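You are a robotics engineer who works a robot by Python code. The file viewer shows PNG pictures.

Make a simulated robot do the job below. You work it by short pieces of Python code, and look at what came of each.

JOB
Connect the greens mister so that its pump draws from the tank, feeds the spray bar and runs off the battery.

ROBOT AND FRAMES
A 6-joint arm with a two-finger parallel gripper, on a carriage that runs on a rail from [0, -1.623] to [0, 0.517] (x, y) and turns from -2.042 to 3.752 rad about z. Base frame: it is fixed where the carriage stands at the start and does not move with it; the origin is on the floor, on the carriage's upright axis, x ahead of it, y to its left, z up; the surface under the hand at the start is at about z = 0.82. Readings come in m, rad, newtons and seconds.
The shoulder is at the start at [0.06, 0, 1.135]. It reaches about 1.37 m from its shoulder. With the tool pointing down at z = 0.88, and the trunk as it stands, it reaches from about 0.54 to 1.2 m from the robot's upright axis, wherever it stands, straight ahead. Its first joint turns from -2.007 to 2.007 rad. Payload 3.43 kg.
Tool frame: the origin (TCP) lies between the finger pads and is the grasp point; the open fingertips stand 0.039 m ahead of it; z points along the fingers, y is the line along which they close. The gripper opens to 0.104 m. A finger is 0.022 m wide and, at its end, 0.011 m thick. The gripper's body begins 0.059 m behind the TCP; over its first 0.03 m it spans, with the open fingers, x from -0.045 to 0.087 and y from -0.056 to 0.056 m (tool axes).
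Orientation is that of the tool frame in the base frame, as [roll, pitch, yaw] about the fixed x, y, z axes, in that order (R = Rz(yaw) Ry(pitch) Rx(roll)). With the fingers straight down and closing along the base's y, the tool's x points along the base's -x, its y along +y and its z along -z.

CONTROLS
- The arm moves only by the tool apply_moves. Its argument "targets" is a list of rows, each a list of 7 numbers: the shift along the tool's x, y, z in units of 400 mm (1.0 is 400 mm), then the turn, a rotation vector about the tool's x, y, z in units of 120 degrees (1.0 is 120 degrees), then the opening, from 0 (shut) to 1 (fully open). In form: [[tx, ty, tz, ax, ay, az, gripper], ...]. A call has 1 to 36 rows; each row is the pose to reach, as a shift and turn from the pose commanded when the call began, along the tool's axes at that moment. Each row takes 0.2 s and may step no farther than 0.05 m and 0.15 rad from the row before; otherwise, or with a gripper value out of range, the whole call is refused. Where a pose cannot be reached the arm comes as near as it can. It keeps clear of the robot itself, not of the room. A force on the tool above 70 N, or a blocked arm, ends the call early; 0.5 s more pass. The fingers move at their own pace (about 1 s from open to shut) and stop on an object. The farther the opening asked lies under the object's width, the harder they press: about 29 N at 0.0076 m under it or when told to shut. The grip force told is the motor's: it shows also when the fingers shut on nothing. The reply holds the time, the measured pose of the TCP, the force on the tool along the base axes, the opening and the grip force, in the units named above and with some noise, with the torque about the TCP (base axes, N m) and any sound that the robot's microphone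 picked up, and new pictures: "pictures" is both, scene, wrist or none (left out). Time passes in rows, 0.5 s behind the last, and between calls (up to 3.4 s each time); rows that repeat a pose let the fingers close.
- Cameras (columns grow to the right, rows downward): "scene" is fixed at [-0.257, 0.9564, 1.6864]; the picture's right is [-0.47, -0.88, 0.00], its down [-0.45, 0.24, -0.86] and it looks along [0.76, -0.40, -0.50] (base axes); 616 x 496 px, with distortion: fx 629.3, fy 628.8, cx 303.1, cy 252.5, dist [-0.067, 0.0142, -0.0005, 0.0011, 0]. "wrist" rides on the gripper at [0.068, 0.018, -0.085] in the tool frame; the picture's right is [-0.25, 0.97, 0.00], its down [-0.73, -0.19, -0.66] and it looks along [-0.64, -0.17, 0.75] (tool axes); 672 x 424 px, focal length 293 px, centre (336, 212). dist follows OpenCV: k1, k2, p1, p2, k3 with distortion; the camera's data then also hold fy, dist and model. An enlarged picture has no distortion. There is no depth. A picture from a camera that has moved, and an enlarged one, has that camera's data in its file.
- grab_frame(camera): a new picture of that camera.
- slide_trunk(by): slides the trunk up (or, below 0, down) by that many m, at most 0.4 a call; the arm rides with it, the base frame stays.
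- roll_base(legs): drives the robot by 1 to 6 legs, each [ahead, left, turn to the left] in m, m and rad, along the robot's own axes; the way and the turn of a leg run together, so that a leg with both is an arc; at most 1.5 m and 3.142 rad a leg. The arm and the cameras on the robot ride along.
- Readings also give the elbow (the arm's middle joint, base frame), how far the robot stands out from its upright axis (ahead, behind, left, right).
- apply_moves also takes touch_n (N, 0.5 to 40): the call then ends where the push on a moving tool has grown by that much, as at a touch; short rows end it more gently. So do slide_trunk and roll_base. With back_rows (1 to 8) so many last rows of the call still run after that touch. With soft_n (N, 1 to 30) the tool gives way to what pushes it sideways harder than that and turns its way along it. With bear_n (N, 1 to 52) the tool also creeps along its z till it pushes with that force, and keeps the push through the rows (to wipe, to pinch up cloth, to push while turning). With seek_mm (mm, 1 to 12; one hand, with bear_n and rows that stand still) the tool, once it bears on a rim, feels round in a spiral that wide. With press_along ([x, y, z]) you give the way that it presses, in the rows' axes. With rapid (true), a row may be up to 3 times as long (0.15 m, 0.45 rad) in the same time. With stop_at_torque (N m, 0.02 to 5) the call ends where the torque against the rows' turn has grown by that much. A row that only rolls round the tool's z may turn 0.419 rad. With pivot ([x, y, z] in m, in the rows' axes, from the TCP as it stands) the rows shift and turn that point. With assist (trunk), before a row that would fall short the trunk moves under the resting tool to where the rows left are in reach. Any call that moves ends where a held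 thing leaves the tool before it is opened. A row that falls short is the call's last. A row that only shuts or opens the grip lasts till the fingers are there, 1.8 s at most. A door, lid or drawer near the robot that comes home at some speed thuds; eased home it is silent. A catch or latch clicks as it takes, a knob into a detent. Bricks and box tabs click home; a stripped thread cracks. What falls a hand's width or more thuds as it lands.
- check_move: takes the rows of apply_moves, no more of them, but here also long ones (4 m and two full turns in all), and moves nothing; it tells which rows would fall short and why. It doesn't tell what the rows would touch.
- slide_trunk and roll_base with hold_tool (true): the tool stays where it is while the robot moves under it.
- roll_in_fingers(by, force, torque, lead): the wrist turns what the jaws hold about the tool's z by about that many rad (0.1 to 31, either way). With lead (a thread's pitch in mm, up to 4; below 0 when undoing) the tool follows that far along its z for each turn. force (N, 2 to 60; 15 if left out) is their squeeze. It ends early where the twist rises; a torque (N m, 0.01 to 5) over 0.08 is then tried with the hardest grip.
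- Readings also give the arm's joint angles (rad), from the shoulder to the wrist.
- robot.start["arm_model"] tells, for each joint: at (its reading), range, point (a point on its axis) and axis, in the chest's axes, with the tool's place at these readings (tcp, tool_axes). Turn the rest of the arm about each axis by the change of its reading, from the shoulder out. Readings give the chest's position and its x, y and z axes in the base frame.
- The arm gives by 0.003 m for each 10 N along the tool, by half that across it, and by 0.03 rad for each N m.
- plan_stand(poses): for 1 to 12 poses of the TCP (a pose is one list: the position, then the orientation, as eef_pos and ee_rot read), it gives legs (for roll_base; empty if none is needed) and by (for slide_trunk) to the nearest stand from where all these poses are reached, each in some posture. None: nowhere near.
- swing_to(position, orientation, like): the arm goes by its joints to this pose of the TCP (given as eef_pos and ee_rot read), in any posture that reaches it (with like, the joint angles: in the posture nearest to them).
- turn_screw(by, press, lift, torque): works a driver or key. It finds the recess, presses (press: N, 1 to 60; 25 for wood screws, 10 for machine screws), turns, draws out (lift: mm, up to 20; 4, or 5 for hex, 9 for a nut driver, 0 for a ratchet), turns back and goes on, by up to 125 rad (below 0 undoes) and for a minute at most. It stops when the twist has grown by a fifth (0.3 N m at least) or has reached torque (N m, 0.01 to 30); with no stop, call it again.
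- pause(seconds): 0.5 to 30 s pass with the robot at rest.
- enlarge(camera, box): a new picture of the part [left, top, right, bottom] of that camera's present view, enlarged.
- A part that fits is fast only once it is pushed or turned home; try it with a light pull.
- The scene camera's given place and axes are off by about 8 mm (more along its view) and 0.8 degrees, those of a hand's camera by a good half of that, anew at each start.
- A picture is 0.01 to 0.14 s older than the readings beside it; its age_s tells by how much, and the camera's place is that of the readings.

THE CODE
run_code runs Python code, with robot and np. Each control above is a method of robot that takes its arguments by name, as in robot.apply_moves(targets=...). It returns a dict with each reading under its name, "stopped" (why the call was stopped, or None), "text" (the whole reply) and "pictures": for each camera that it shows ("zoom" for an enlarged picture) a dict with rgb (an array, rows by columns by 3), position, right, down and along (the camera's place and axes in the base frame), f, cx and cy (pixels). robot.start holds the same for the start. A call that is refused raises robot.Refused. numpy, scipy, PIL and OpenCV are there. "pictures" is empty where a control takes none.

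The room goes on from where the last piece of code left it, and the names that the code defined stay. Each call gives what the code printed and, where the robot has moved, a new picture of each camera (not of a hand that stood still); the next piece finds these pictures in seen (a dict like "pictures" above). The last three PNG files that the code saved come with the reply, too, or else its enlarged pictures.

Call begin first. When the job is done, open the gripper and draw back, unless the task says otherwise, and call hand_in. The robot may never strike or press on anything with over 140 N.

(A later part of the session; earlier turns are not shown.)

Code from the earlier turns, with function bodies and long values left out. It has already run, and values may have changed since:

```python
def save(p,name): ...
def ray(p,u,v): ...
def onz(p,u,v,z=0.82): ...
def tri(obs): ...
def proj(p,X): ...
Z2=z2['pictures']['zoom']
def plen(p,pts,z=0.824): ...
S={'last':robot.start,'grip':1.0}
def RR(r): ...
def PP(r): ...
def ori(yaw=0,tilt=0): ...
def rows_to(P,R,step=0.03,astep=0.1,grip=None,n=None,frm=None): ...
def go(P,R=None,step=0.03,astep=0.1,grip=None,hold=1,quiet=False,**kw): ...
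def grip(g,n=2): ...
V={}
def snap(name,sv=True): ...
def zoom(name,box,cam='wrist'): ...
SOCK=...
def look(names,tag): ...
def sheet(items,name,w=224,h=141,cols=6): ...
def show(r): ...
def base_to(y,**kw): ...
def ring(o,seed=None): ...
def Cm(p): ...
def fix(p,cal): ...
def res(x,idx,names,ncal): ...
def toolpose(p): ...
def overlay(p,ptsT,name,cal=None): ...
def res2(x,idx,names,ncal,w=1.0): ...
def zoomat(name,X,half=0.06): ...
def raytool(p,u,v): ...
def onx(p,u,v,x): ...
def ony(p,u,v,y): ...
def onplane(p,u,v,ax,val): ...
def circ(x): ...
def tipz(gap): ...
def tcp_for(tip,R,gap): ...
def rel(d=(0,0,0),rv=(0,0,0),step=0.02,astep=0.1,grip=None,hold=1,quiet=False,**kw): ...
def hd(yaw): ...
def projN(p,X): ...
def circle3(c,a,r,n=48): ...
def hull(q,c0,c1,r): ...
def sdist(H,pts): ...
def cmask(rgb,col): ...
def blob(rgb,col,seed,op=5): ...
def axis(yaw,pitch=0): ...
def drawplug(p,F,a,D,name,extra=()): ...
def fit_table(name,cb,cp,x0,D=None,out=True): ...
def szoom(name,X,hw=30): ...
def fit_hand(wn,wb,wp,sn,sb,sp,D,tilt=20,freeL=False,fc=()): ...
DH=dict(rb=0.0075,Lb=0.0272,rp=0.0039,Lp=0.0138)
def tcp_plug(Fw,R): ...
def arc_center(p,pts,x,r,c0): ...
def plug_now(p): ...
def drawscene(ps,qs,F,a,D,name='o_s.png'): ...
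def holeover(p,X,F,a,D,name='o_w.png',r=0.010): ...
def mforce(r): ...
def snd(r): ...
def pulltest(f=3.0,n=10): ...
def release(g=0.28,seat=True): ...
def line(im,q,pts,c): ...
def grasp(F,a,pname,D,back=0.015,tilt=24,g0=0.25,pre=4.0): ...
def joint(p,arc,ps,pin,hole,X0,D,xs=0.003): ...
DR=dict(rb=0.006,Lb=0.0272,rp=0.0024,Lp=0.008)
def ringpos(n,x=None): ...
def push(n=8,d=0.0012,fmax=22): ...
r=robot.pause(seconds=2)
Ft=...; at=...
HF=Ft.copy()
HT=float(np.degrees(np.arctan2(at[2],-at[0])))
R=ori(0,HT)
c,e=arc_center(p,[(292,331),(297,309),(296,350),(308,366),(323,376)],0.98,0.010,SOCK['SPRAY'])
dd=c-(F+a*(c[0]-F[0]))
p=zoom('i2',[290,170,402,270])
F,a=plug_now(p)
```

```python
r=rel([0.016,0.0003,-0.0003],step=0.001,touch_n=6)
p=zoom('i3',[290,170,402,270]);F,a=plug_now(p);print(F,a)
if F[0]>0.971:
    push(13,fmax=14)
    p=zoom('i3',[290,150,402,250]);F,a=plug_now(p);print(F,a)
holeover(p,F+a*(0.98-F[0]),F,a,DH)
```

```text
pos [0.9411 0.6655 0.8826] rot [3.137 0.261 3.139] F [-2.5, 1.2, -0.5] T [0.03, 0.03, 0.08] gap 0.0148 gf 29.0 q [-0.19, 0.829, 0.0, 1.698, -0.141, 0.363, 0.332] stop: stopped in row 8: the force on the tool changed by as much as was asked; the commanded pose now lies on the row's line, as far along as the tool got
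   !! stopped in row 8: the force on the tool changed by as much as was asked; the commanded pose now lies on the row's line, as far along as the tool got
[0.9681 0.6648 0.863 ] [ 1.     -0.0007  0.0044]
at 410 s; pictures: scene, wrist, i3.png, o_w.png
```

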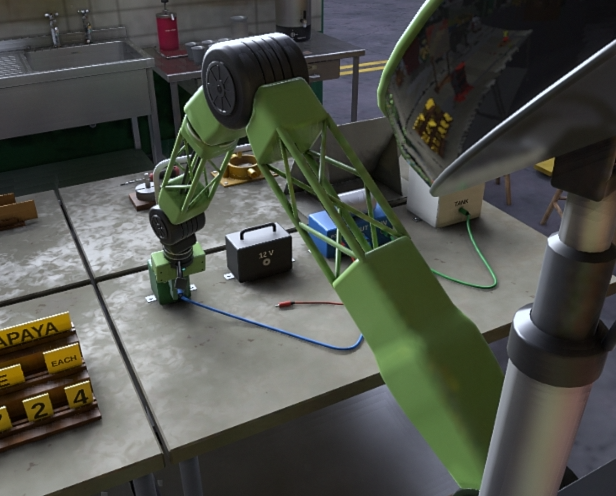

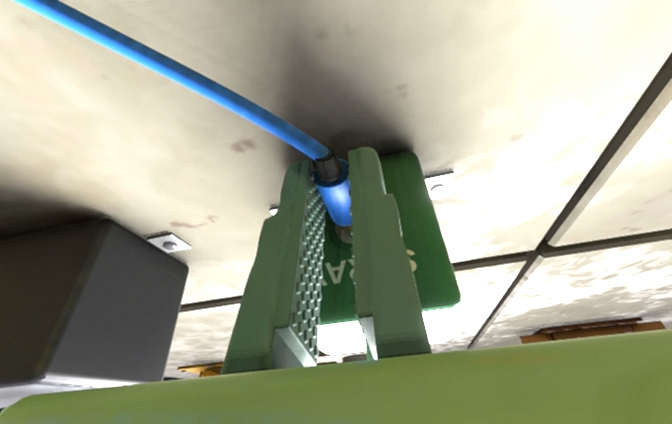

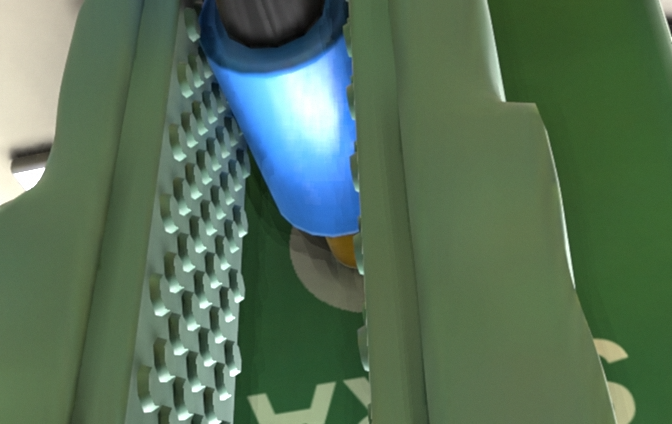

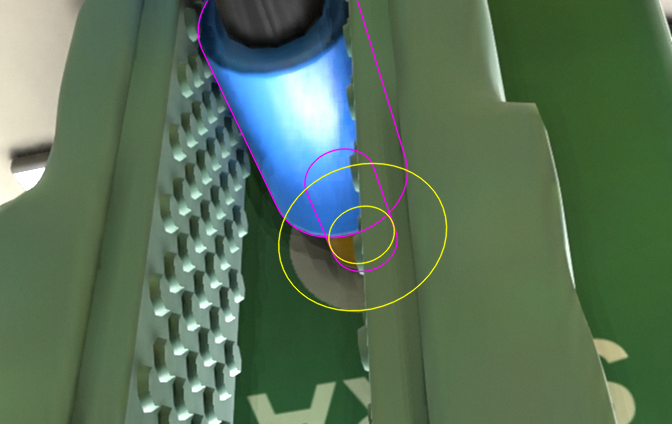

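```python
rel([-0.001,0.0011,-0.0002],hold=3)
r=rel([0.012,0.0,0],step=0.001,touch_n=6)
p=zoom('i3',[290,170,402,270]);F,a=plug_now(p);print(F,a)
if F[0]>0.972:
    push(13,fmax=14)
    p=zoom('i3',[290,150,402,250]);F,a=plug_now(p);print(F,a)
holeover(p,F+a*(0.98-F[0]),F,a,DH)
```

```text
pos [0.9393 0.6646 0.8821] rot [3.138 0.261 3.139] F [0.0, 0.4, -1.4] T [0.02, -0.02, -0.01] gap 0.0148 gf 28.7 q [-0.19, 0.827, 0.0, 1.702, -0.147, 0.36, 0.339] stop: None
   !! mean force: [0.15, -0.08, -0.05]
pos [0.9418 0.6649 0.8832] rot [ 3.136  0.255 -3.139] F [-2.6, 2.1, 0.2] T [0.09, 0.09, 0.13] gap 0.0148 gf 29.6 q [-0.188, 0.831, 0.0, 1.695, -0.124, 0.368, 0.309] stop: stopped in row 6: the force on the tool changed by as much as was asked; the commanded pose now lies on the row's line, as far along as the tool got
   !! stopped in row 6: the force on the tool changed by as much as was asked; the commanded pose now lies on the row's line, as far along as the tool got
[0.968  0.6659 0.8648] [1.     0.0045 0.0009]
at 412 s; pictures: scene, wrist, i3.png, o_w.png
```

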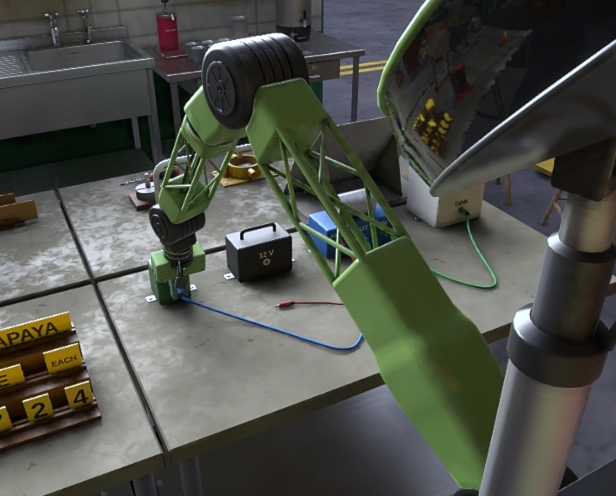

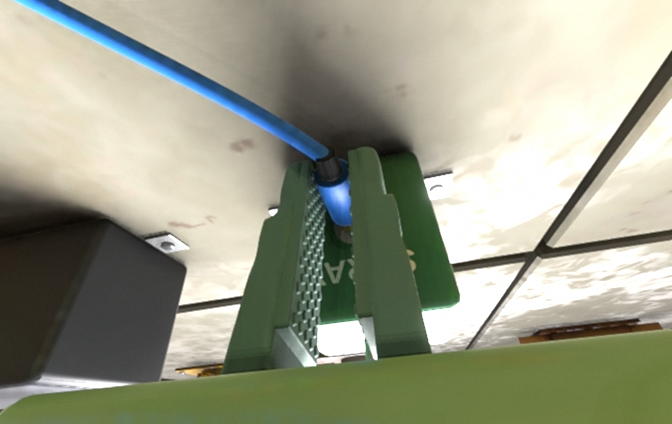

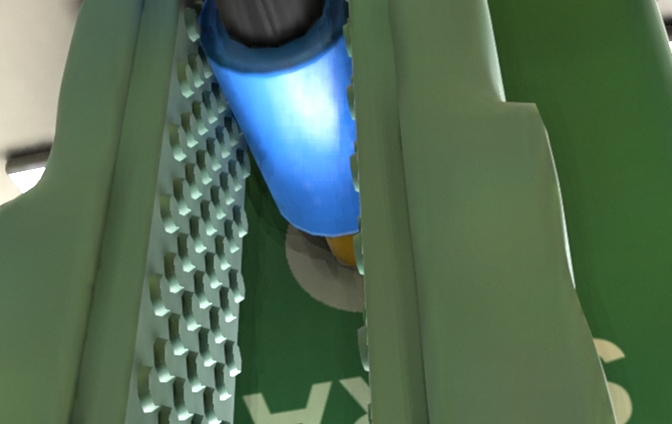

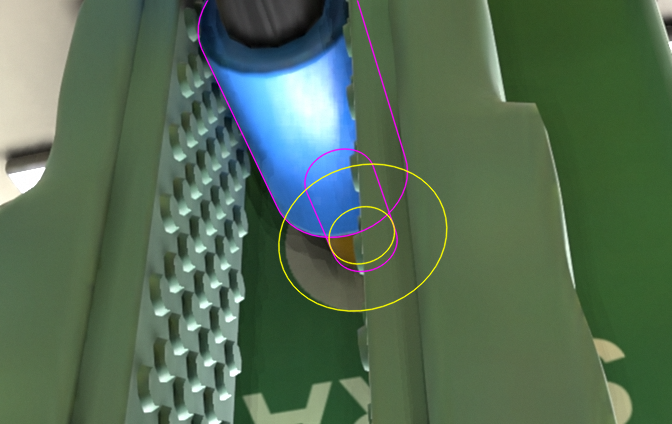

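```python
r=rel([0,0.0012,0],hold=3)
push(4,d=0.001,fmax=9)
p=zoom('i3',[290,170,402,270]);F,a=plug_now(p);print(F,a)
holeover(p,F+a*(0.98-F[0]),F,a,DH)
```

```text
pos [0.9416 0.6651 0.8831] rot [3.138 0.257 3.139] F [-0.6, 0.7, -0.5] T [-0.01, 0.06, 0.03] gap 0.0148 gf 28.9 q [-0.188, 0.831, 0.0, 1.695, -0.133, 0.367, 0.321] stop: None
   !! mean force: [-0.86, 0.99, -0.24]
[0.9426 0.6665 0.8831] F [-1.23  0.85 -0.62] T [-0.01, 0.04, 0.04] None []
[0.9431 0.6664 0.883 ] F [-1.58  2.06 -0.16] T [0.07, 0.04, 0.06] None []
[0.944  0.6646 0.8835] F [-2.18  1.92 -0.37] T [0.06, 0.01, 0.07] None []
[0.9454 0.6658 0.8829] F [-2.87 -0.17  0.14] T [-0.01, 0.05, 0.0] None []
[0.9711 0.6661 0.8632] [ 1.     -0.0029 -0.0002]
at 417 s; pictures: scene, wrist, i3.png, o_w.png
```

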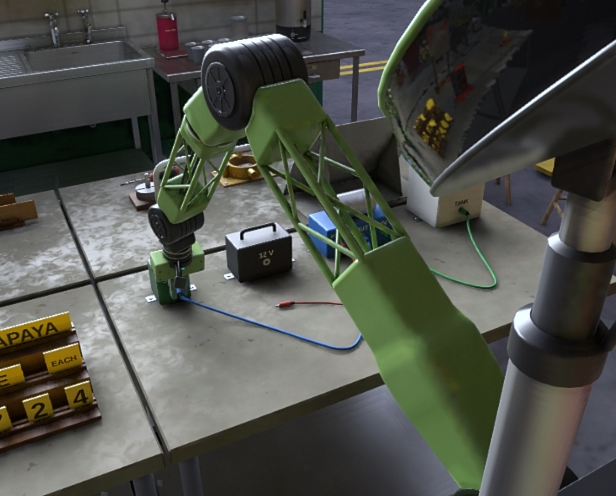

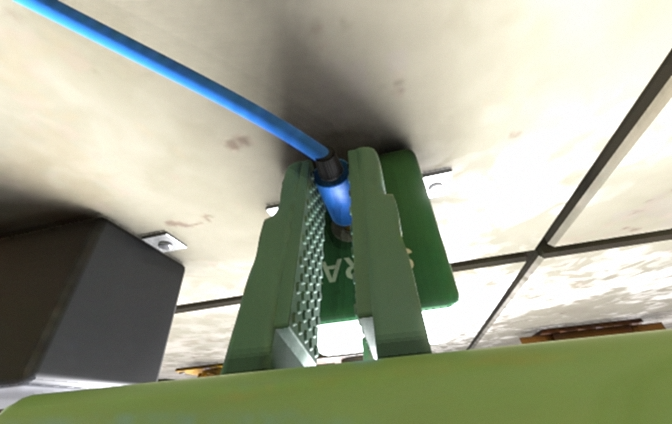

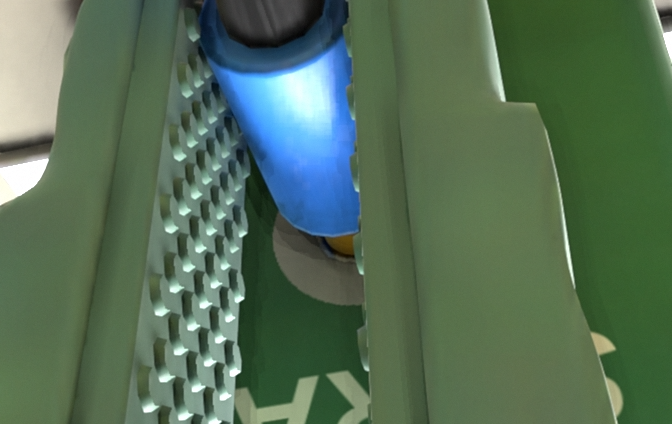

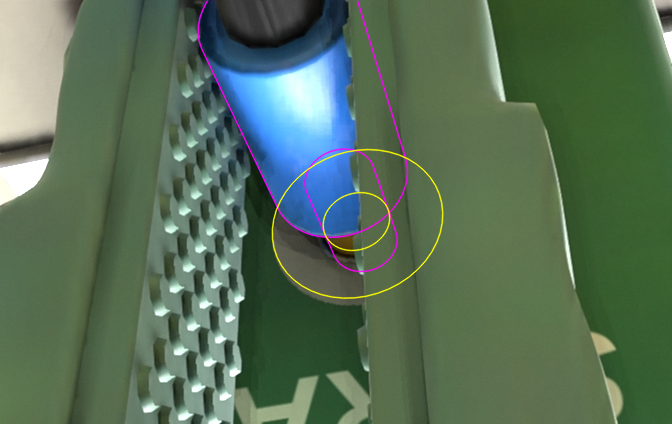

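```python
push(17,d=0.0012,fmax=15)
p=zoom('i3',[290,150,402,250]);F,a=plug_now(p);print(F,a)
holeover(p,F,F,a,DH)
```

```text
[0.9464 0.6664 0.8834] F [-2.86  0.2  -0.3 ] T [0.0, 0.05, 0.07] None []
[0.9481 0.6665 0.8829] F [-2.7  -0.91 -0.22] T [0.0, 0.04, 0.0] None []
[0.9496 0.6659 0.882 ] F [-5.08  0.23  0.  ] T [-0.02, 0.04, -0.01] None []
[0.9496 0.6653 0.8816] F [-7.1  -1.86  0.07] T [-0.03, 0.14, -0.06] None []
[0.9496 0.6653 0.8816] F [-6.96 -2.18 -0.24] T [-0.07, 0.11, -0.06] None []
[0.9514 0.6663 0.883 ] F [-10.25  -0.63   0.34] T [-0.02, 0.18, -0.01] None []
[0.9514 0.666  0.8818] F [-8.99 -1.27  0.51] T [-0.05, 0.14, -0.02] None []
[0.9529 0.6663 0.8826] F [-8.12 -1.31  0.63] T [0.03, 0.07, -0.05] None ['heard: snap']
[0.9534 0.6661 0.8826] F [-9.4   1.52  0.59] T [0.05, 0.15, 0.07] None []
[0.9554 0.6656 0.8815] F [-12.86   1.35   1.02] T [0.01, 0.2, 0.04] None []
[0.9555 0.6657 0.8816] F [-16.66  -1.02   1.  ] T [0.0, 0.21, -0.07] None []
[0.9806 0.666  0.8639] [ 1.     -0.0011 -0.0087]
at 427 s; pictures: scene, wrist, i3.png, o_w.png
```

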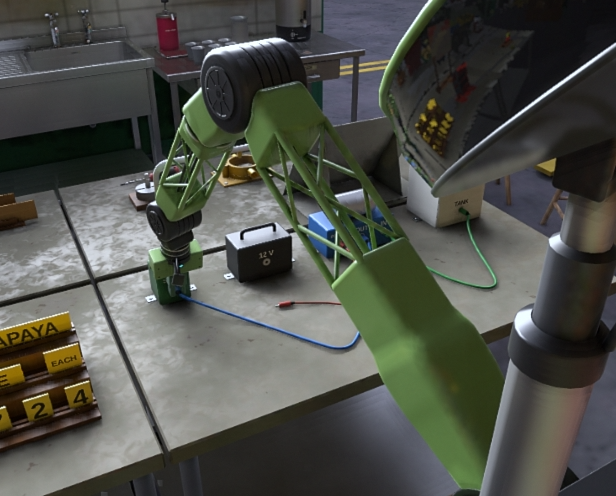

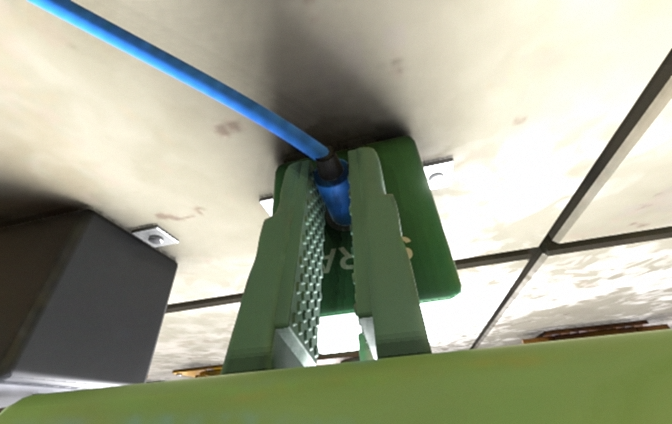

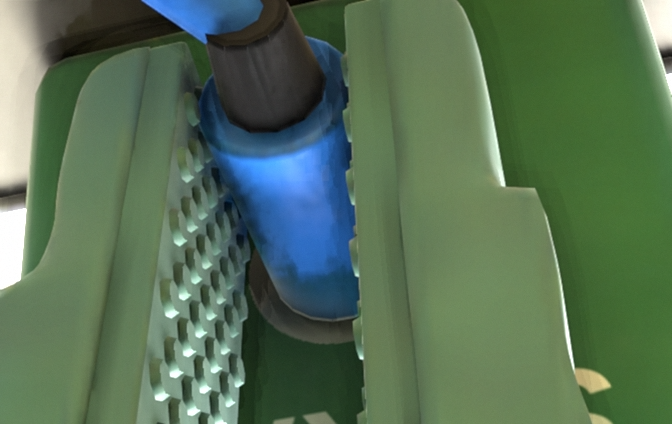

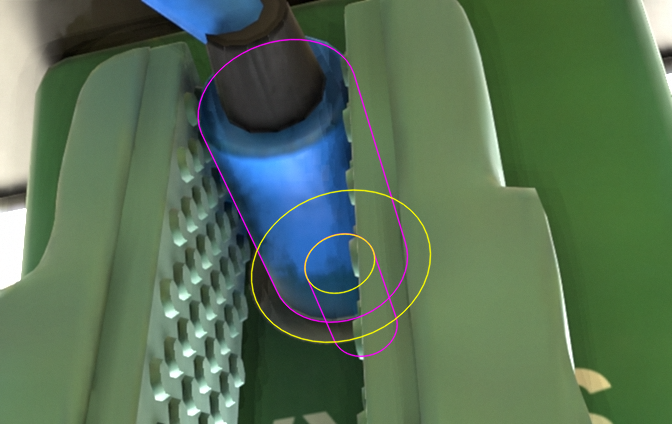

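```python
pulltest()
release(0.22)
zoomat('i4',SOCK['SPRAY']+[-0.012,0,0],0.04)
go([0.86,0.60,0.98],ori(20,10))
base_to(0.36)
ps=zoom('s4',[250,275,330,340],'scene')
```

```text
[0.9554 0.6657 0.8815] F [-11.92  -0.49   0.4 ] []
[0.9554 0.6657 0.8815] F [-7.2   0.55 -1.28] []
[0.9553 0.6657 0.8814] F [ 0.63  0.79 -2.35] []
[0.9553 0.6657 0.8814] F [ 0.23  0.41 -2.88] []
[0.9553 0.6657 0.8813] F [-0.15  0.42  0.09] []
[0.9552 0.6658 0.8813] F [ 3.05 -0.88  0.11] []
[0.9552 0.6658 0.8813] F [ 3.14 -1.08 -0.25] []
[0.9552 0.6657 0.8813] F [ 0.04 -0.76  0.18] []
[0.9553 0.6658 0.8814] F [-4.81 -1.43  0.18] []
pos [0.9552 0.6657 0.8813] rot [3.139 0.257 3.142] F [-0.2, -0.1, -0.5] T [0.03, -0.01, -0.01] gap 0.0225 gf 0.1 q [-0.187, 0.843, 0.0, 1.662, -0.126, 0.389, 0.312] stop: None
   !! mean force: [-0.19, -0.35, 0.22]
pos [0.9431 0.6661 0.9304] rot [3.139 0.257 3.142] F [0.8, 0.4, 0.8] T [0.01, -0.02, 0.0] gap 0.0225 gf 0.0 q [-0.19, 0.782, 0.0, 1.674, -0.113, 0.438, 0.304] stop: None
   !! mean force: [-0.23, 0.23, 0.0]
pos [0.8613 0.6002 0.9846] rot [-3.138  0.176 -2.796] F [0.4, 0.1, -1.3] T [0.03, -0.02, -0.01] gap 0.0225 gf 0.0 q [-0.108, 0.646, 0.0, 1.84, 0.075, 0.485, -0.284] stop: None
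pos [0.8583 0.4716 0.9835] rot [-3.139  0.177 -2.792] F [-0.1, 0.4, -0.2] T [-0.03, -0.01, -0.01] gap 0.0225 gf 0.1 q [-0.108, 0.646, 0.0, 1.84, 0.075, 0.485, -0.283] stop: None
base [-0.0021, 0.3605, 0.02]
at 441 s; pictures: scene, wrist, i4.png, s4.png
```

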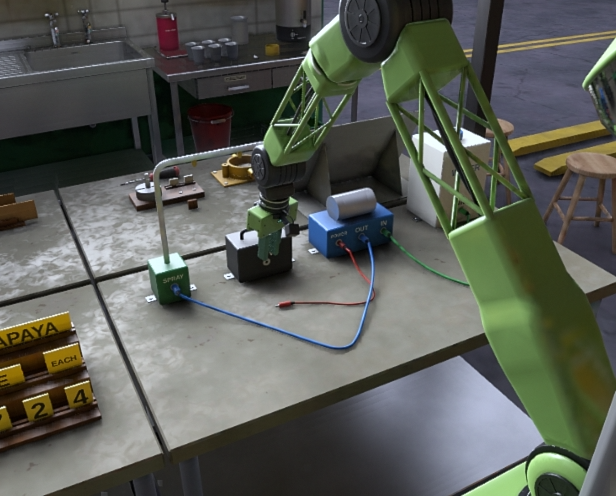

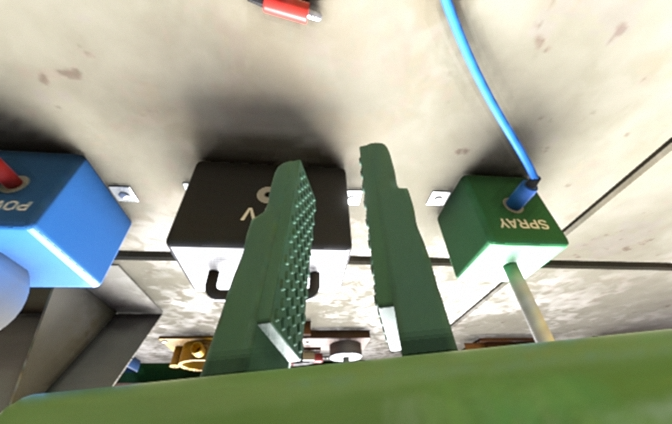

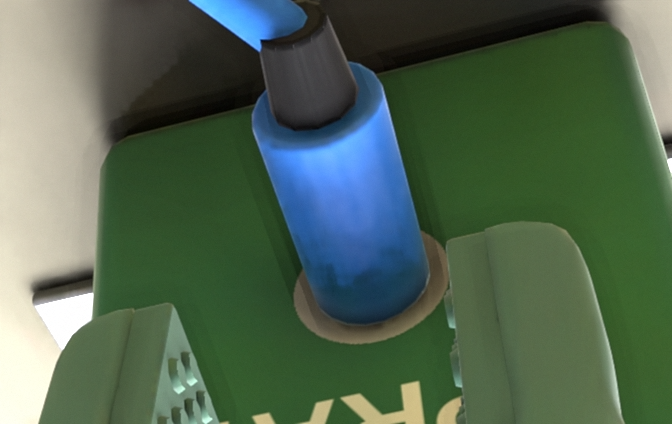

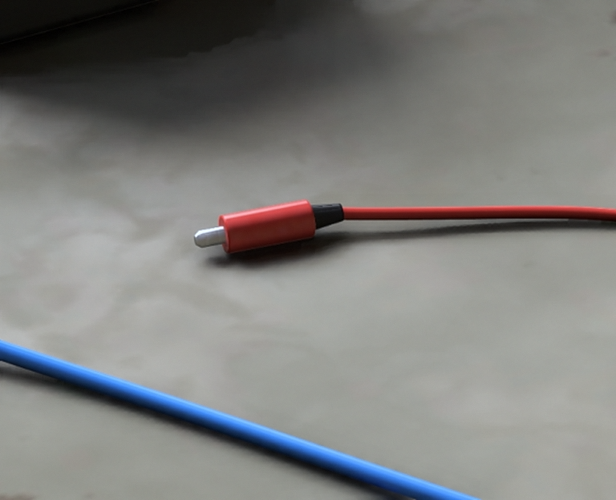

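```python
A=onz(V['s4'],224,234,0.826);B=onz(V['s4'],313,219,0.826);print(A,B)
a=(A-B)/np.linalg.norm(A-B);yaw=np.degrees(np.arctan2(a[1],a[0]));print(yaw)
F=A+[-0.006,0.021,0];R=ori(yaw,13)
go([0.84,0.44,0.94],R,grip=0.26)
go(tcp_for(F-a*0.016+[0,0,0.026],R,0.028),R,hold=3,step=0.015)
zoomat('h3',F-a*0.01,0.045);
```

```text
[0.8529 0.4341 0.826 ] [0.8472 0.4062 0.826 ]
78.56922589146939
pos [0.8423 0.4393 0.9404] rot [ 3.14   0.225 -1.769] F [0.9, 0.6, -0.7] T [0.0, 0.0, 0.0] gap 0.0264 gf 0.0 q [-0.023, 0.698, 0.0, 1.854, 0.407, 0.576, -1.672] stop: None
pos [0.8413 0.432  0.8746] rot [ 3.141  0.224 -1.769] F [-0.3, -0.1, -0.1] T [0.01, 0.0, 0.01] gap 0.0264 gf 0.1 q [-0.014, 0.775, 0.0, 1.876, 0.478, 0.487, -1.763] stop: None
   !! mean force: [-0.06, 0.12, -0.27]
at 445 s; pictures: scene, wrist, h3.png
```

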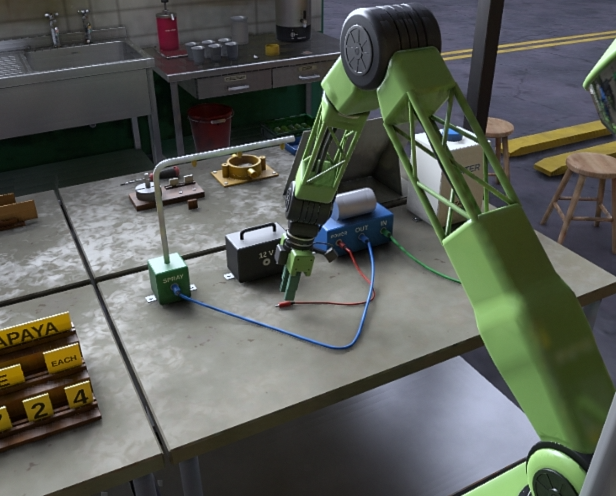

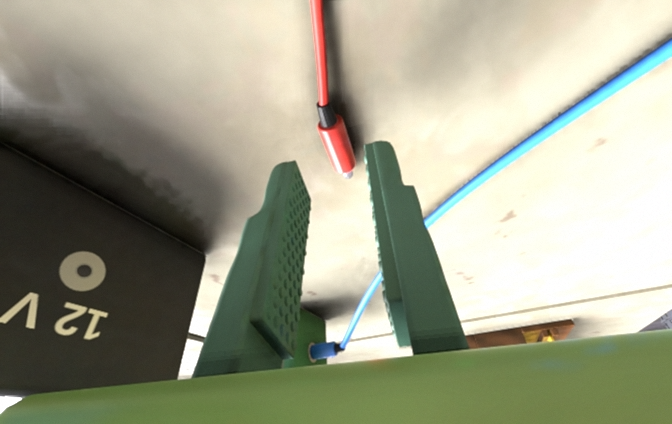

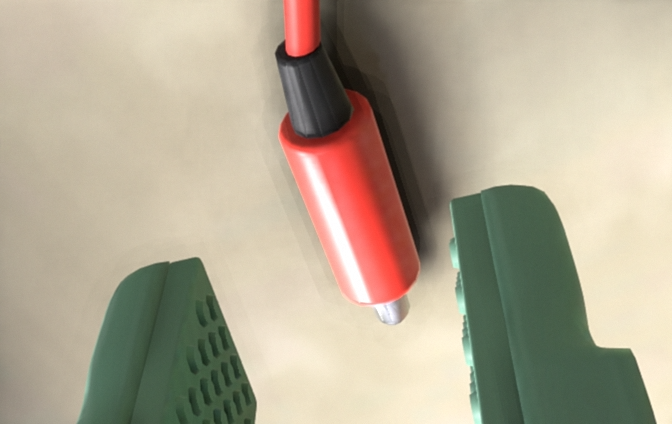

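```python
b0=onz(Z2,381,327);print('battery top',onplane(Z2,372,213,0,b0[0]),'handle foot',onz(Z2,385,179,onplane(Z2,372,213,0,b0[0])[2])-b0)
F,a,_=fit_table('h3',[(279,133),(308,205),(340,288),(352,301),(375,305),(405,293),(420,268),(398,190),(368,103),(348,90),(286,115)],[(376,309),(383,321),(394,325),(405,318),(408,300)],[0.846,0.455,80],DR)
grasp(F,a,'h3',DR,back=0.016,tilt=13,g0=0.22)
rel([0,0,0.007],step=0.002,hold=3)
r=robot.pause(seconds=2);S['last']=r;show(r)
if r['finger_gap']>0.0105:
    rel([0.0,0,0.032],step=0.006,hold=3)
    zoom('k3',[280,130,392,240]);P,R=toolpose(V['k3'])
    p=szoom('s3',P+R[:,2]*0.02+[0,-0.012,0.012],30)
```

```text
battery top [0.9955 0.4734 0.9182] handle foot [ 0.0421 -0.0264  0.0982]
h3 [ 0.8444  0.4581 80.6985] res 1.9 tool F [-0.0133  0.0012  0.0534] a [-0.9745  0.0354  0.2214]
pos [0.8414 0.4379 0.8487] rot [ 3.142  0.23  -1.74 ] F [0.4, 0.6, 0.2] T [-0.02, -0.03, -0.01] gap 0.0224 gf 0.1 q [-0.017, 0.806, 0.0, 1.88, 0.525, 0.463, -1.838] stop: None
   !! mean force: [0.07, 0.11, -0.48]
pos [0.8414 0.4379 0.8486] rot [ 3.142  0.23  -1.74 ] F [-0.6, -0.6, 0.0] T [-0.01, -0.01, 0.01] gap 0.0144 gf 0.1 q [-0.017, 0.806, 0.0, 1.88, 0.525, 0.463, -1.838] stop: None
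   !! mean force: [-0.2, -0.06, 0.09]
pos [0.8424 0.4369 0.8453] rot [ 3.142  0.23  -1.74 ] F [0.1, 0.2, 0.1] T [0.02, -0.02, 0.0] gap 0.0144 gf 0.1 q [-0.017, 0.813, 0.0, 1.88, 0.531, 0.457, -1.845] stop: stopped in row 9: the force on the tool changed by as much as was asked; the commanded pose now lies on the row's line, as far along as the tool got
   !! stopped in row 9: the force on the tool changed by as much as was asked; the commanded pose now lies on the row's line, as far along as the tool got
[0.8413 0.4384 0.8446] [ 0.26 -0.49  2.81]
[0.8413 0.4384 0.8446] [ 0.32 -0.34  2.29]
[0.8413 0.4384 0.8446] [-0.06  0.7   5.4 ]
pos [0.8414 0.4382 0.8442] rot [-3.141  0.231 -1.739] F [0.0, -0.1, 4.5] T [0.03, -0.01, -0.01] gap 0.0121 gf 26.6 q [-0.017, 0.813, 0.0, 1.88, 0.534, 0.456, -1.848] stop: None
   !! mean force: [-0.79, 0.72, 5.1]
expected F in tool [-0.0159  0.0007  0.0243] [-0.9733  0.0061  0.2294]
pos [0.8419 0.4364 0.8493] rot [-3.142  0.229 -1.74 ] F [-1.1, 0.6, 0.7] T [-0.03, 0.0, 0.01] gap 0.0117 gf 26.4 q [-0.017, 0.806, 0.0, 1.88, 0.525, 0.463, -1.838] stop: None
   !! mean force: [0.29, -0.17, -0.07]
pos [0.8419 0.4364 0.8492] rot [-3.142  0.229 -1.74 ] F [-0.2, 0.2, -0.1] T [-0.01, -0.02, 0.0] gap 0.0117 gf 26.1 q [-0.017, 0.806, 0.0, 1.88, 0.525, 0.463, -1.838] stop: None
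   !! mean force: [0.1, -0.22, -0.02]
pos [0.8413 0.4383 0.8839] rot [-3.142  0.229 -1.74 ] F [0.6, -0.5, -0.2] T [-0.01, 0.05, 0.0] gap 0.0117 gf 26.2 q [-0.019, 0.766, 0.0, 1.873, 0.482, 0.503, -1.789] stop: None
   !! mean force: [0.01, -0.13, -0.07]
at 460 s; pictures: scene, wrist, k2.png, k3.png, s3.png
```

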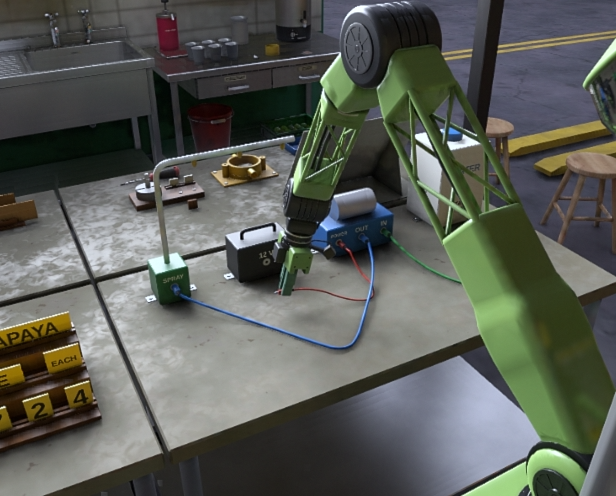

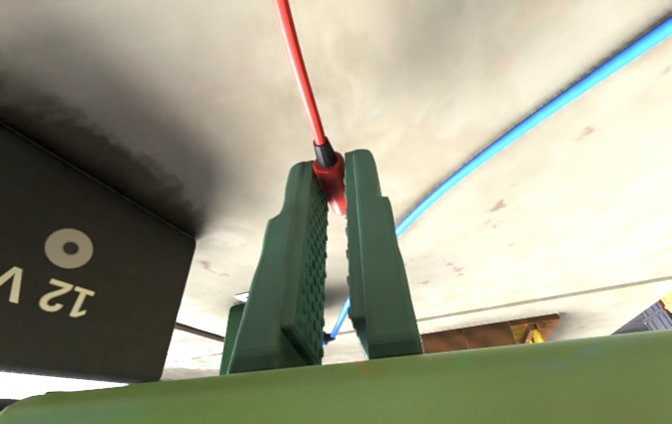

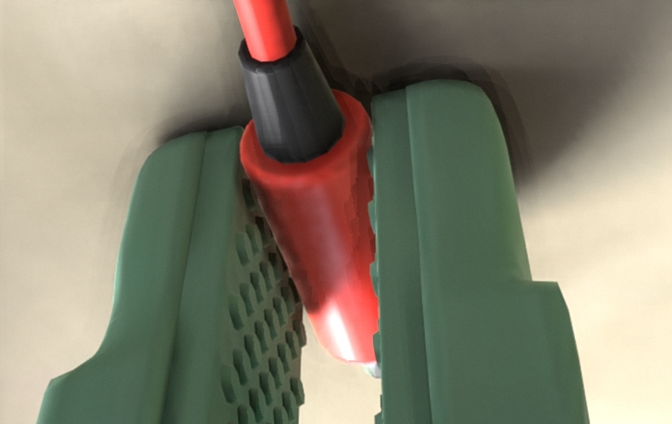

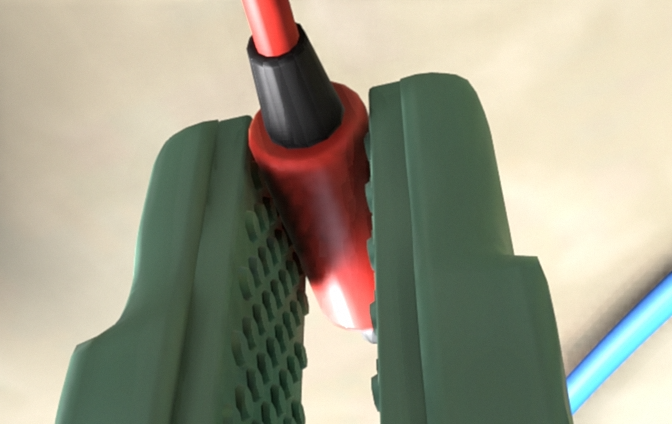

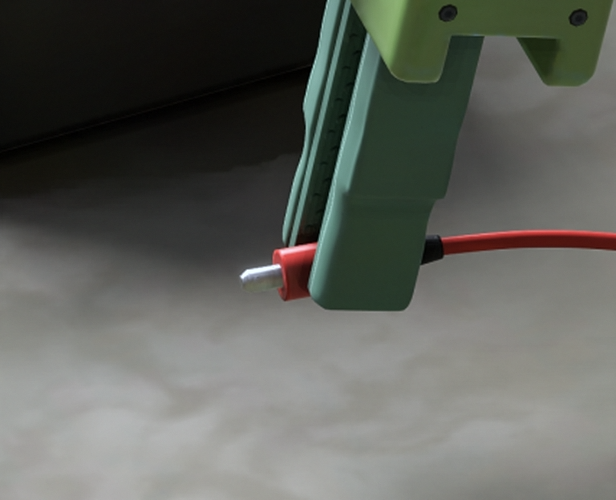

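```python
Ft,at,d=fit_hand('k3',[(248,132),(252,158),(282,225),(310,287),(330,319),(350,329),(370,328),(342,83),(359,96)],[(365,336),(374,343)],
 's3',[(276,250),(295,246),(316,243),(286,300),(305,297),(273,260)],[(252,269),(275,265),(254,291),(278,288)],DR,tilt=13)
HF=(Ft+np.array([-0.0159,0,0.0243]))/2;HF[1]=-0.0004;HT=13.2;print(HF)
R=ori(0,HT)
go([0.89,0.43,0.885],ori(10,HT),step=0.008,astep=0.06)
go(tcp_plug(SOCK['BAT']+[-0.021,0,0.0007],R),R,step=0.006,astep=0.05,hold=3)
p=zoom('i2',[285,140,425,270]);F,a=plug_now(p);print(F,a)
holeover(p,F+a*(0.98-F[0]),F,a,DR)
```

```text
x [ -0.0161  -0.0005   0.0245  12.2042   0.2655  85.0286 -49.4171] 
sd [0.0004 0.0002 0.0006 0.6596 0.3313 2.5389 1.8011] 
res [-1.3  1.1  0.9  0.5 -1.3 -0.4 -1.   0.1  0.1  0.1  1.3 -1.1 -0.1 -1.  -2.  -1.6  0.5  0.5  0.7  0.6  2.2 -1.2  0.4  0.4 -0.2 -0.1]
[-0.016  -0.0004  0.0244]
pos [0.8898 0.4298 0.8841] rot [ 3.142  0.234 -2.963] F [0.5, -0.7, -0.5] T [-0.02, 0.01, 0.0] gap 0.0119 gf 26.3 q [-0.058, 0.773, 0.0, 1.852, 0.084, 0.284, -0.178] stop: None
pos [0.9375 0.4264 0.8841] rot [ 3.14   0.228 -3.139] F [0.7, 0.0, -0.5] T [0.01, 0.0, 0.02] gap 0.0119 gf 26.6 q [-0.059, 0.815, 0.0, 1.726, -0.042, 0.372, 0.117] stop: None
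   !! mean force: [0.08, -0.2, 0.02]
[0.9594 0.4258 0.8649] [ 1.     -0.0002 -0.0028]
at 467 s; pictures: scene, wrist, o_s.png, i2.png, o_w.png
```

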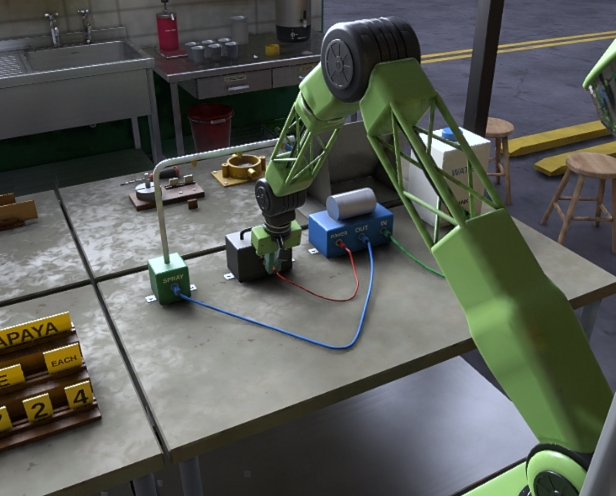

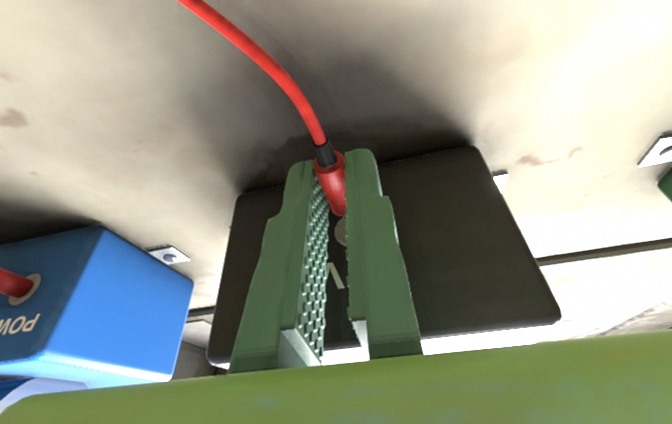

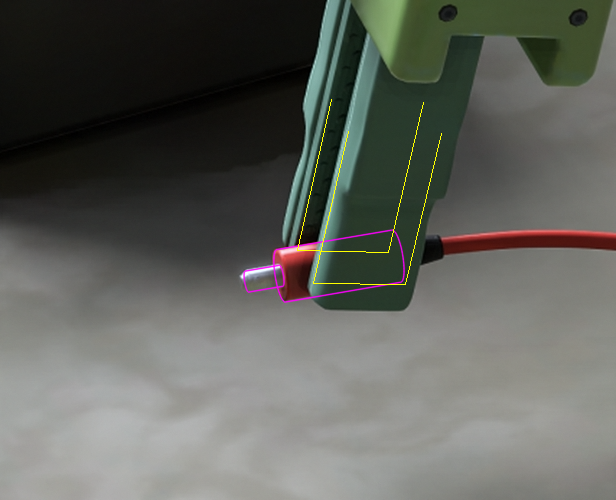

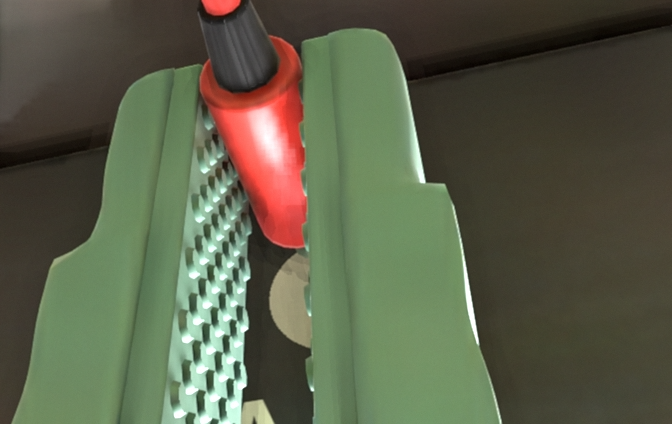

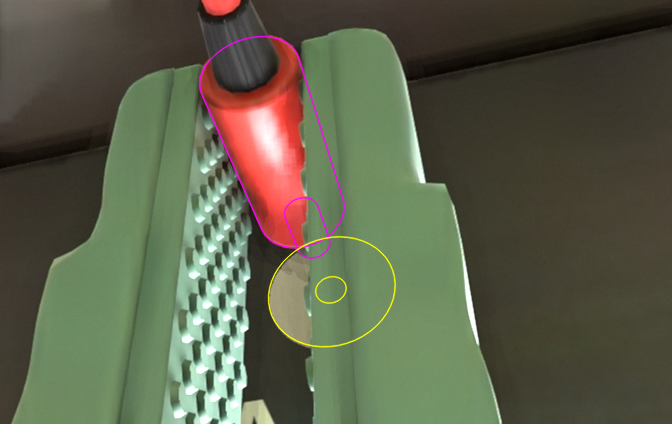

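```python
r=rel([0.016,0.0003,0.0003],step=0.001,touch_n=4.5)
r=robot.pause(seconds=0.6);S['last']=r;show(r)
p=zoom('i3',[290,160,402,260]);F,a=plug_now(p);print(F,a)
holeover(p,F+a*(0.98-F[0]),F,a,DR)
```

```text
pos [0.9535 0.4264 0.8843] rot [ 3.139  0.228 -3.139] F [0.0, 0.9, -0.5] T [0.03, -0.01, 0.03] gap 0.0117 gf 26.3 q [-0.058, 0.831, 0.0, 1.688, -0.038, 0.396, 0.11] stop: stopped in row 18: the force on the tool changed by as much as was asked; the commanded pose now lies on the row's line, as far along as the tool got
   !! stopped in row 18: the force on the tool changed by as much as was asked; the commanded pose now lies on the row's line, as far along as the tool got
pos [0.9535 0.4264 0.8843] rot [ 3.139  0.228 -3.139] F [-0.5, 0.9, 0.3] T [-0.03, 0.04, 0.05] gap 0.0117 gf 26.3 q [-0.058, 0.831, 0.0, 1.688, -0.038, 0.396, 0.11] stop: None
   !! mean force: [-0.09, 0.29, 0.0]
[0.9729 0.4257 0.8639] [ 1.      0.0003 -0.0021]
at 471 s; pictures: scene, wrist, i3.png, o_w.png
```

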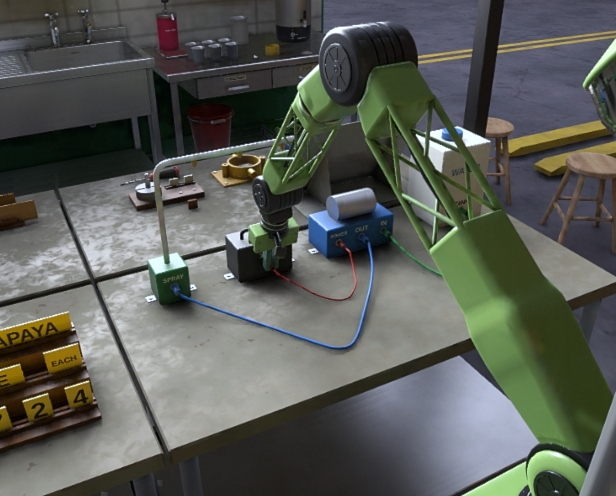

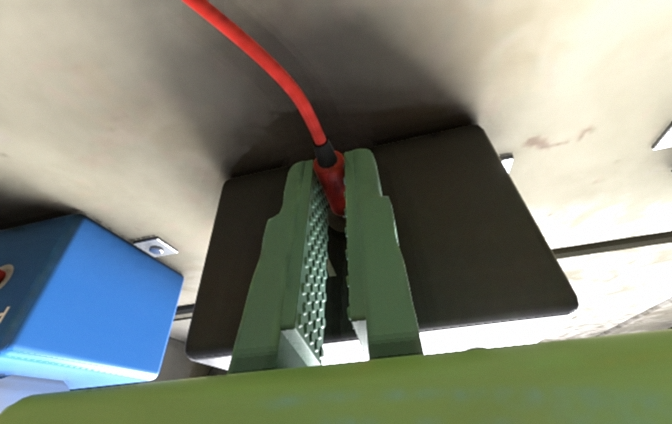

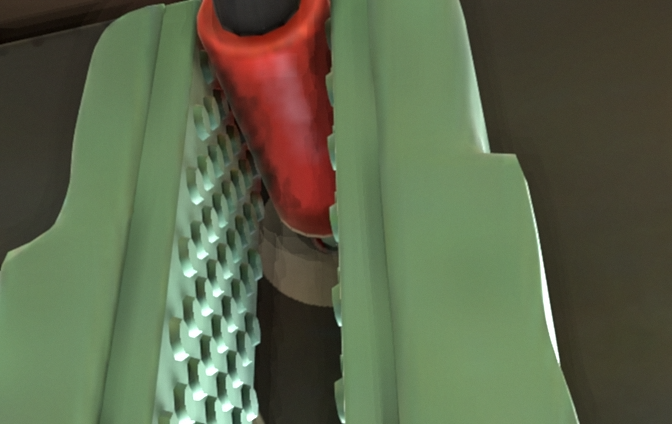

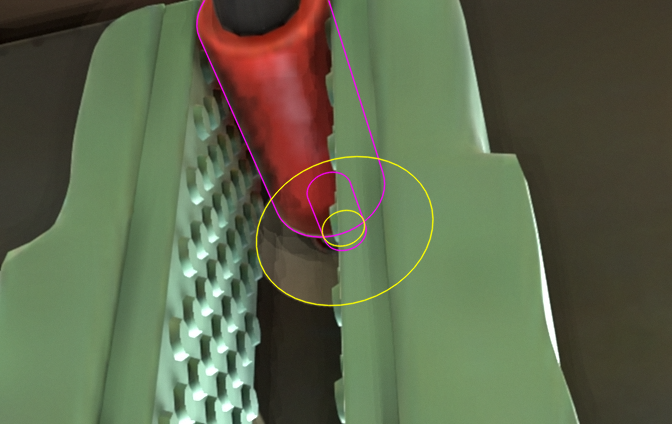

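```python
push(16,d=0.001,fmax=15)
p=zoom('i3',[290,140,402,240]);F,a=plug_now(p);print(F,a)
holeover(p,F,F,a,DR)
```

```text
[0.9538 0.4265 0.8844] F [-3.74 -0.59  0.41] T [-0.01, 0.04, -0.03] None []
[0.9538 0.4266 0.8844] F [-4.4  -0.83  0.12] T [0.0, 0.07, -0.06] None []
[0.9539 0.4248 0.8849] F [-6.64 -1.48 -0.32] T [-0.06, 0.11, -0.04] None []
[0.954  0.4247 0.8849] F [-7.63 -0.4  -0.22] T [-0.02, 0.15, 0.03] None []
[0.9563 0.4266 0.8845] F [-10.74  -1.03  -0.22] T [0.03, 0.18, -0.03] None []
[0.9563 0.4265 0.8845] F [-10.47   1.26  -0.32] T [0.03, 0.2, 0.04] None []
[0.9583 0.4263 0.8844] F [-8.7   1.18 -0.27] T [0.02, 0.19, 0.01] None []
[0.9581 0.4251 0.8842] F [-9.22  1.25  0.02] T [0.03, 0.14, 0.06] None ['heard: snap']
[0.9601 0.426  0.8841] F [-9.16 -0.06  0.68] T [0.01, 0.19, -0.06] None []
[0.9604 0.4259 0.8841] F [-9.56  0.87  0.77] T [0.03, 0.18, 0.05] None []
[0.9604 0.4259 0.8842] F [-12.69  -0.25   0.85] T [-0.01, 0.13, -0.02] None []
[0.9605 0.426  0.8842] F [-18.09  -0.14   0.69] T [-0.01, 0.29, 0.04] None []
[0.9807 0.4256 0.8638] [ 0.9999  0.0005 -0.0161]
at 482 s; pictures: scene, wrist, i3.png, o_w.png
```

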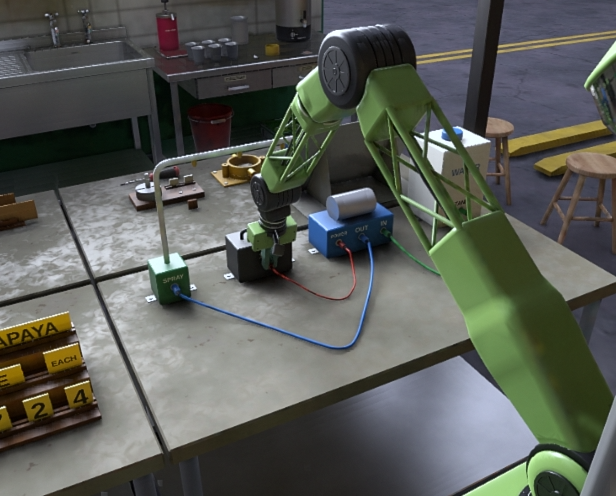

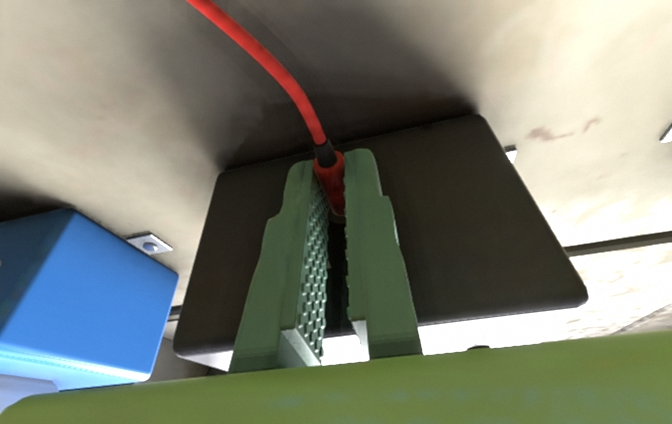

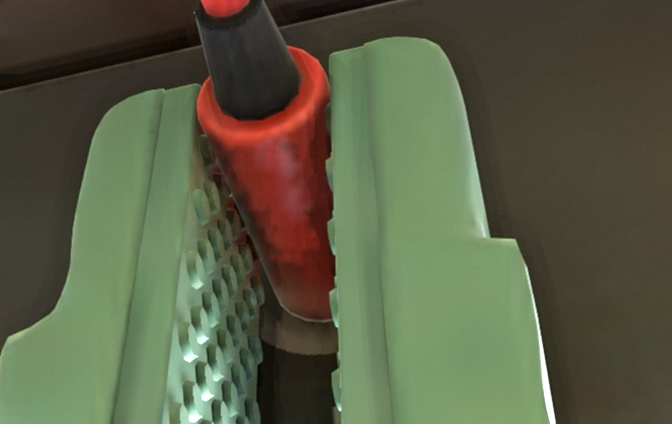

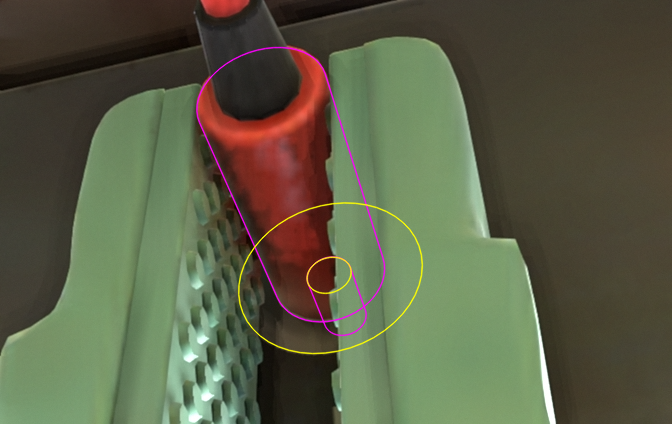

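```python
pulltest()
release(0.22)
it=[]
def insp(n):
    z=zoomat('v_'+n,SOCK[n]+[-0.012,0,0],0.04);it.append((z['rgb'],n))
go([0.90,0.43,0.98],ori(0,5));grip(1.0,2)
go([0.95,0.43,1.03],ori(0,-15),hold=2);insp('BAT')
go([0.86,0.55,1.0],ori(20,0),hold=2);insp('SPRAY')
go([0.86,0.36,1.02],ori(0,0),hold=1)
base_to(0.10)
go([0.90,0.15,1.02],ori(0,-5),hold=2);insp('POWER');insp('OUT');insp('IN')
go([0.84,-0.08,1.0],ori(-20,0),hold=2);insp('TANK')
sheet(it,'sheet.png',w=448,h=283,cols=3)
```

```text
[0.9605 0.426  0.8841] F [-12.51  -0.26   0.47] []
[0.9604 0.426  0.8841] F [-9.22 -1.94  0.12] []
[0.9603 0.426  0.884 ] F [-2.14 -2.37  0.04] []
[0.9603 0.426  0.884 ] F [-1.02 -1.69 -0.25] []
[0.9603 0.426  0.8839] F [ 2.46 -1.   -0.16] []
[0.9603 0.426  0.8839] F [ 2.54 -1.28 -0.24] []
[0.9604 0.426  0.884 ] F [-4.15 -1.2   0.3 ] []
pos [0.9603 0.4259 0.884 ] rot [3.139 0.227 3.141] F [-0.4, -0.2, 0.7] T [-0.01, -0.02, -0.01] gap 0.0228 gf 0.0 q [-0.056, 0.836, 0.0, 1.669, -0.038, 0.408, 0.11] stop: None
   !! mean force: [-0.08, 0.04, 0.35]
pos [0.9497 0.4261 0.9312] rot [3.139 0.227 3.141] F [0.0, 0.3, 1.0] T [-0.01, 0.02, 0.03] gap 0.0228 gf 0.1 q [-0.058, 0.775, 0.0, 1.681, -0.035, 0.459, 0.108] stop: None
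   !! mean force: [-0.05, 0.07, 0.11]
pos [0.8986 0.4285 0.9802] rot [3.14  0.088 3.138] F [0.3, 0.4, 0.0] T [0.03, 0.02, 0.01] gap 0.0228 gf 0.1 q [-0.063, 0.702, 0.0, 1.709, -0.01, 0.644, 0.093] stop: None
pos [0.8986 0.4284 0.9806] rot [3.14  0.088 3.138] F [0.6, 0.3, 0.2] T [0.01, 0.01, 0.0] gap 0.104 gf 0.0 q [-0.063, 0.702, 0.0, 1.709, -0.009, 0.644, 0.091] stop: None
   !! mean force: [0.14, -0.23, 0.25]
pos [0.948  0.4324 1.0276] rot [-3.141 -0.237 -3.138] F [-3.0, 0.0, 0.6] T [0.0, -0.42, -0.03] gap 0.104 gf 0.0 q [-0.056, 0.81, 0.0, 1.342, 0.017, 1.227, 0.065] stop: stopped in row 6: the force on the tool passed its limit at 90 N (the readings are from after the stop); the commanded pose is now the measured one
   !! mean force: [-19.38, 0.29, 1.4]
   !! the wrist leant on something, up to 12 N
   !! stops so far: 1, the hardest at 90 N
   !! stopped in row 6: the force on the tool passed its limit at 90 N (the readings are from after the stop); the commanded pose is now the measured one
pos [0.8598 0.5494 1.0006] rot [-3.141 -0.009 -2.791] F [-1.3, 0.1, -0.9] T [-0.04, 0.02, 0.0] gap 0.104 gf 0.0 q [-0.211, 0.682, 0.0, 1.695, 0.0, 0.773, -0.12] stop: None
   !! mean force: [-0.41, 0.35, -0.29]
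   !! stops so far: 1, the hardest at 90 N
pos [0.8628 0.3577 1.0184] rot [ 3.136  0.    -3.142] F [0.0, 0.1, -0.7] T [-0.02, 0.01, 0.0] gap 0.104 gf 0.0 q [0.026, 0.642, 0.0, 1.733, 0.009, 0.766, -0.012] stop: None
   !! stops so far: 1, the hardest at 90 N
pos [0.8634 0.1123 1.0182] rot [ 3.135  0.    -3.13 ] F [-1.2, 0.5, -0.2] T [-0.02, 0.02, -0.02] gap 0.104 gf 0.1 q [0.024, 0.642, 0.0, 1.733, 0.007, 0.766, -0.01] stop: None
   !! stops so far: 1, the hardest at 90 N
base [0.0011, 0.1053, 0.031]
pos [0.8999 0.149  1.0188] rot [-3.14  -0.092 -3.14 ] F [0.7, -0.2, 0.2] T [0.0, -0.01, 0.04] gap 0.104 gf 0.0 q [-0.021, 0.709, 0.0, 1.581, 0.002, 0.941, 0.047] stop: None
   !! mean force: [0.13, 0.17, 0.25]
   !! stops so far: 1, the hardest at 90 N
pos [ 0.8388 -0.0773  1.0013] rot [3.14  0.002 2.796] F [-0.1, -0.3, 0.3] T [0.01, 0.0, 0.0] gap 0.104 gf 0.0 q [0.262, 0.653, 0.0, 1.754, 0.002, 0.73, 0.113] stop: None
   !! mean force: [-0.15, -0.39, 0.16]
   !! stops so far: 1, the hardest at 90 N
at 505 s; hardest force stop 90 N; pictures: scene, wrist, v_IN.png, v_TANK.png, sheet.png
```

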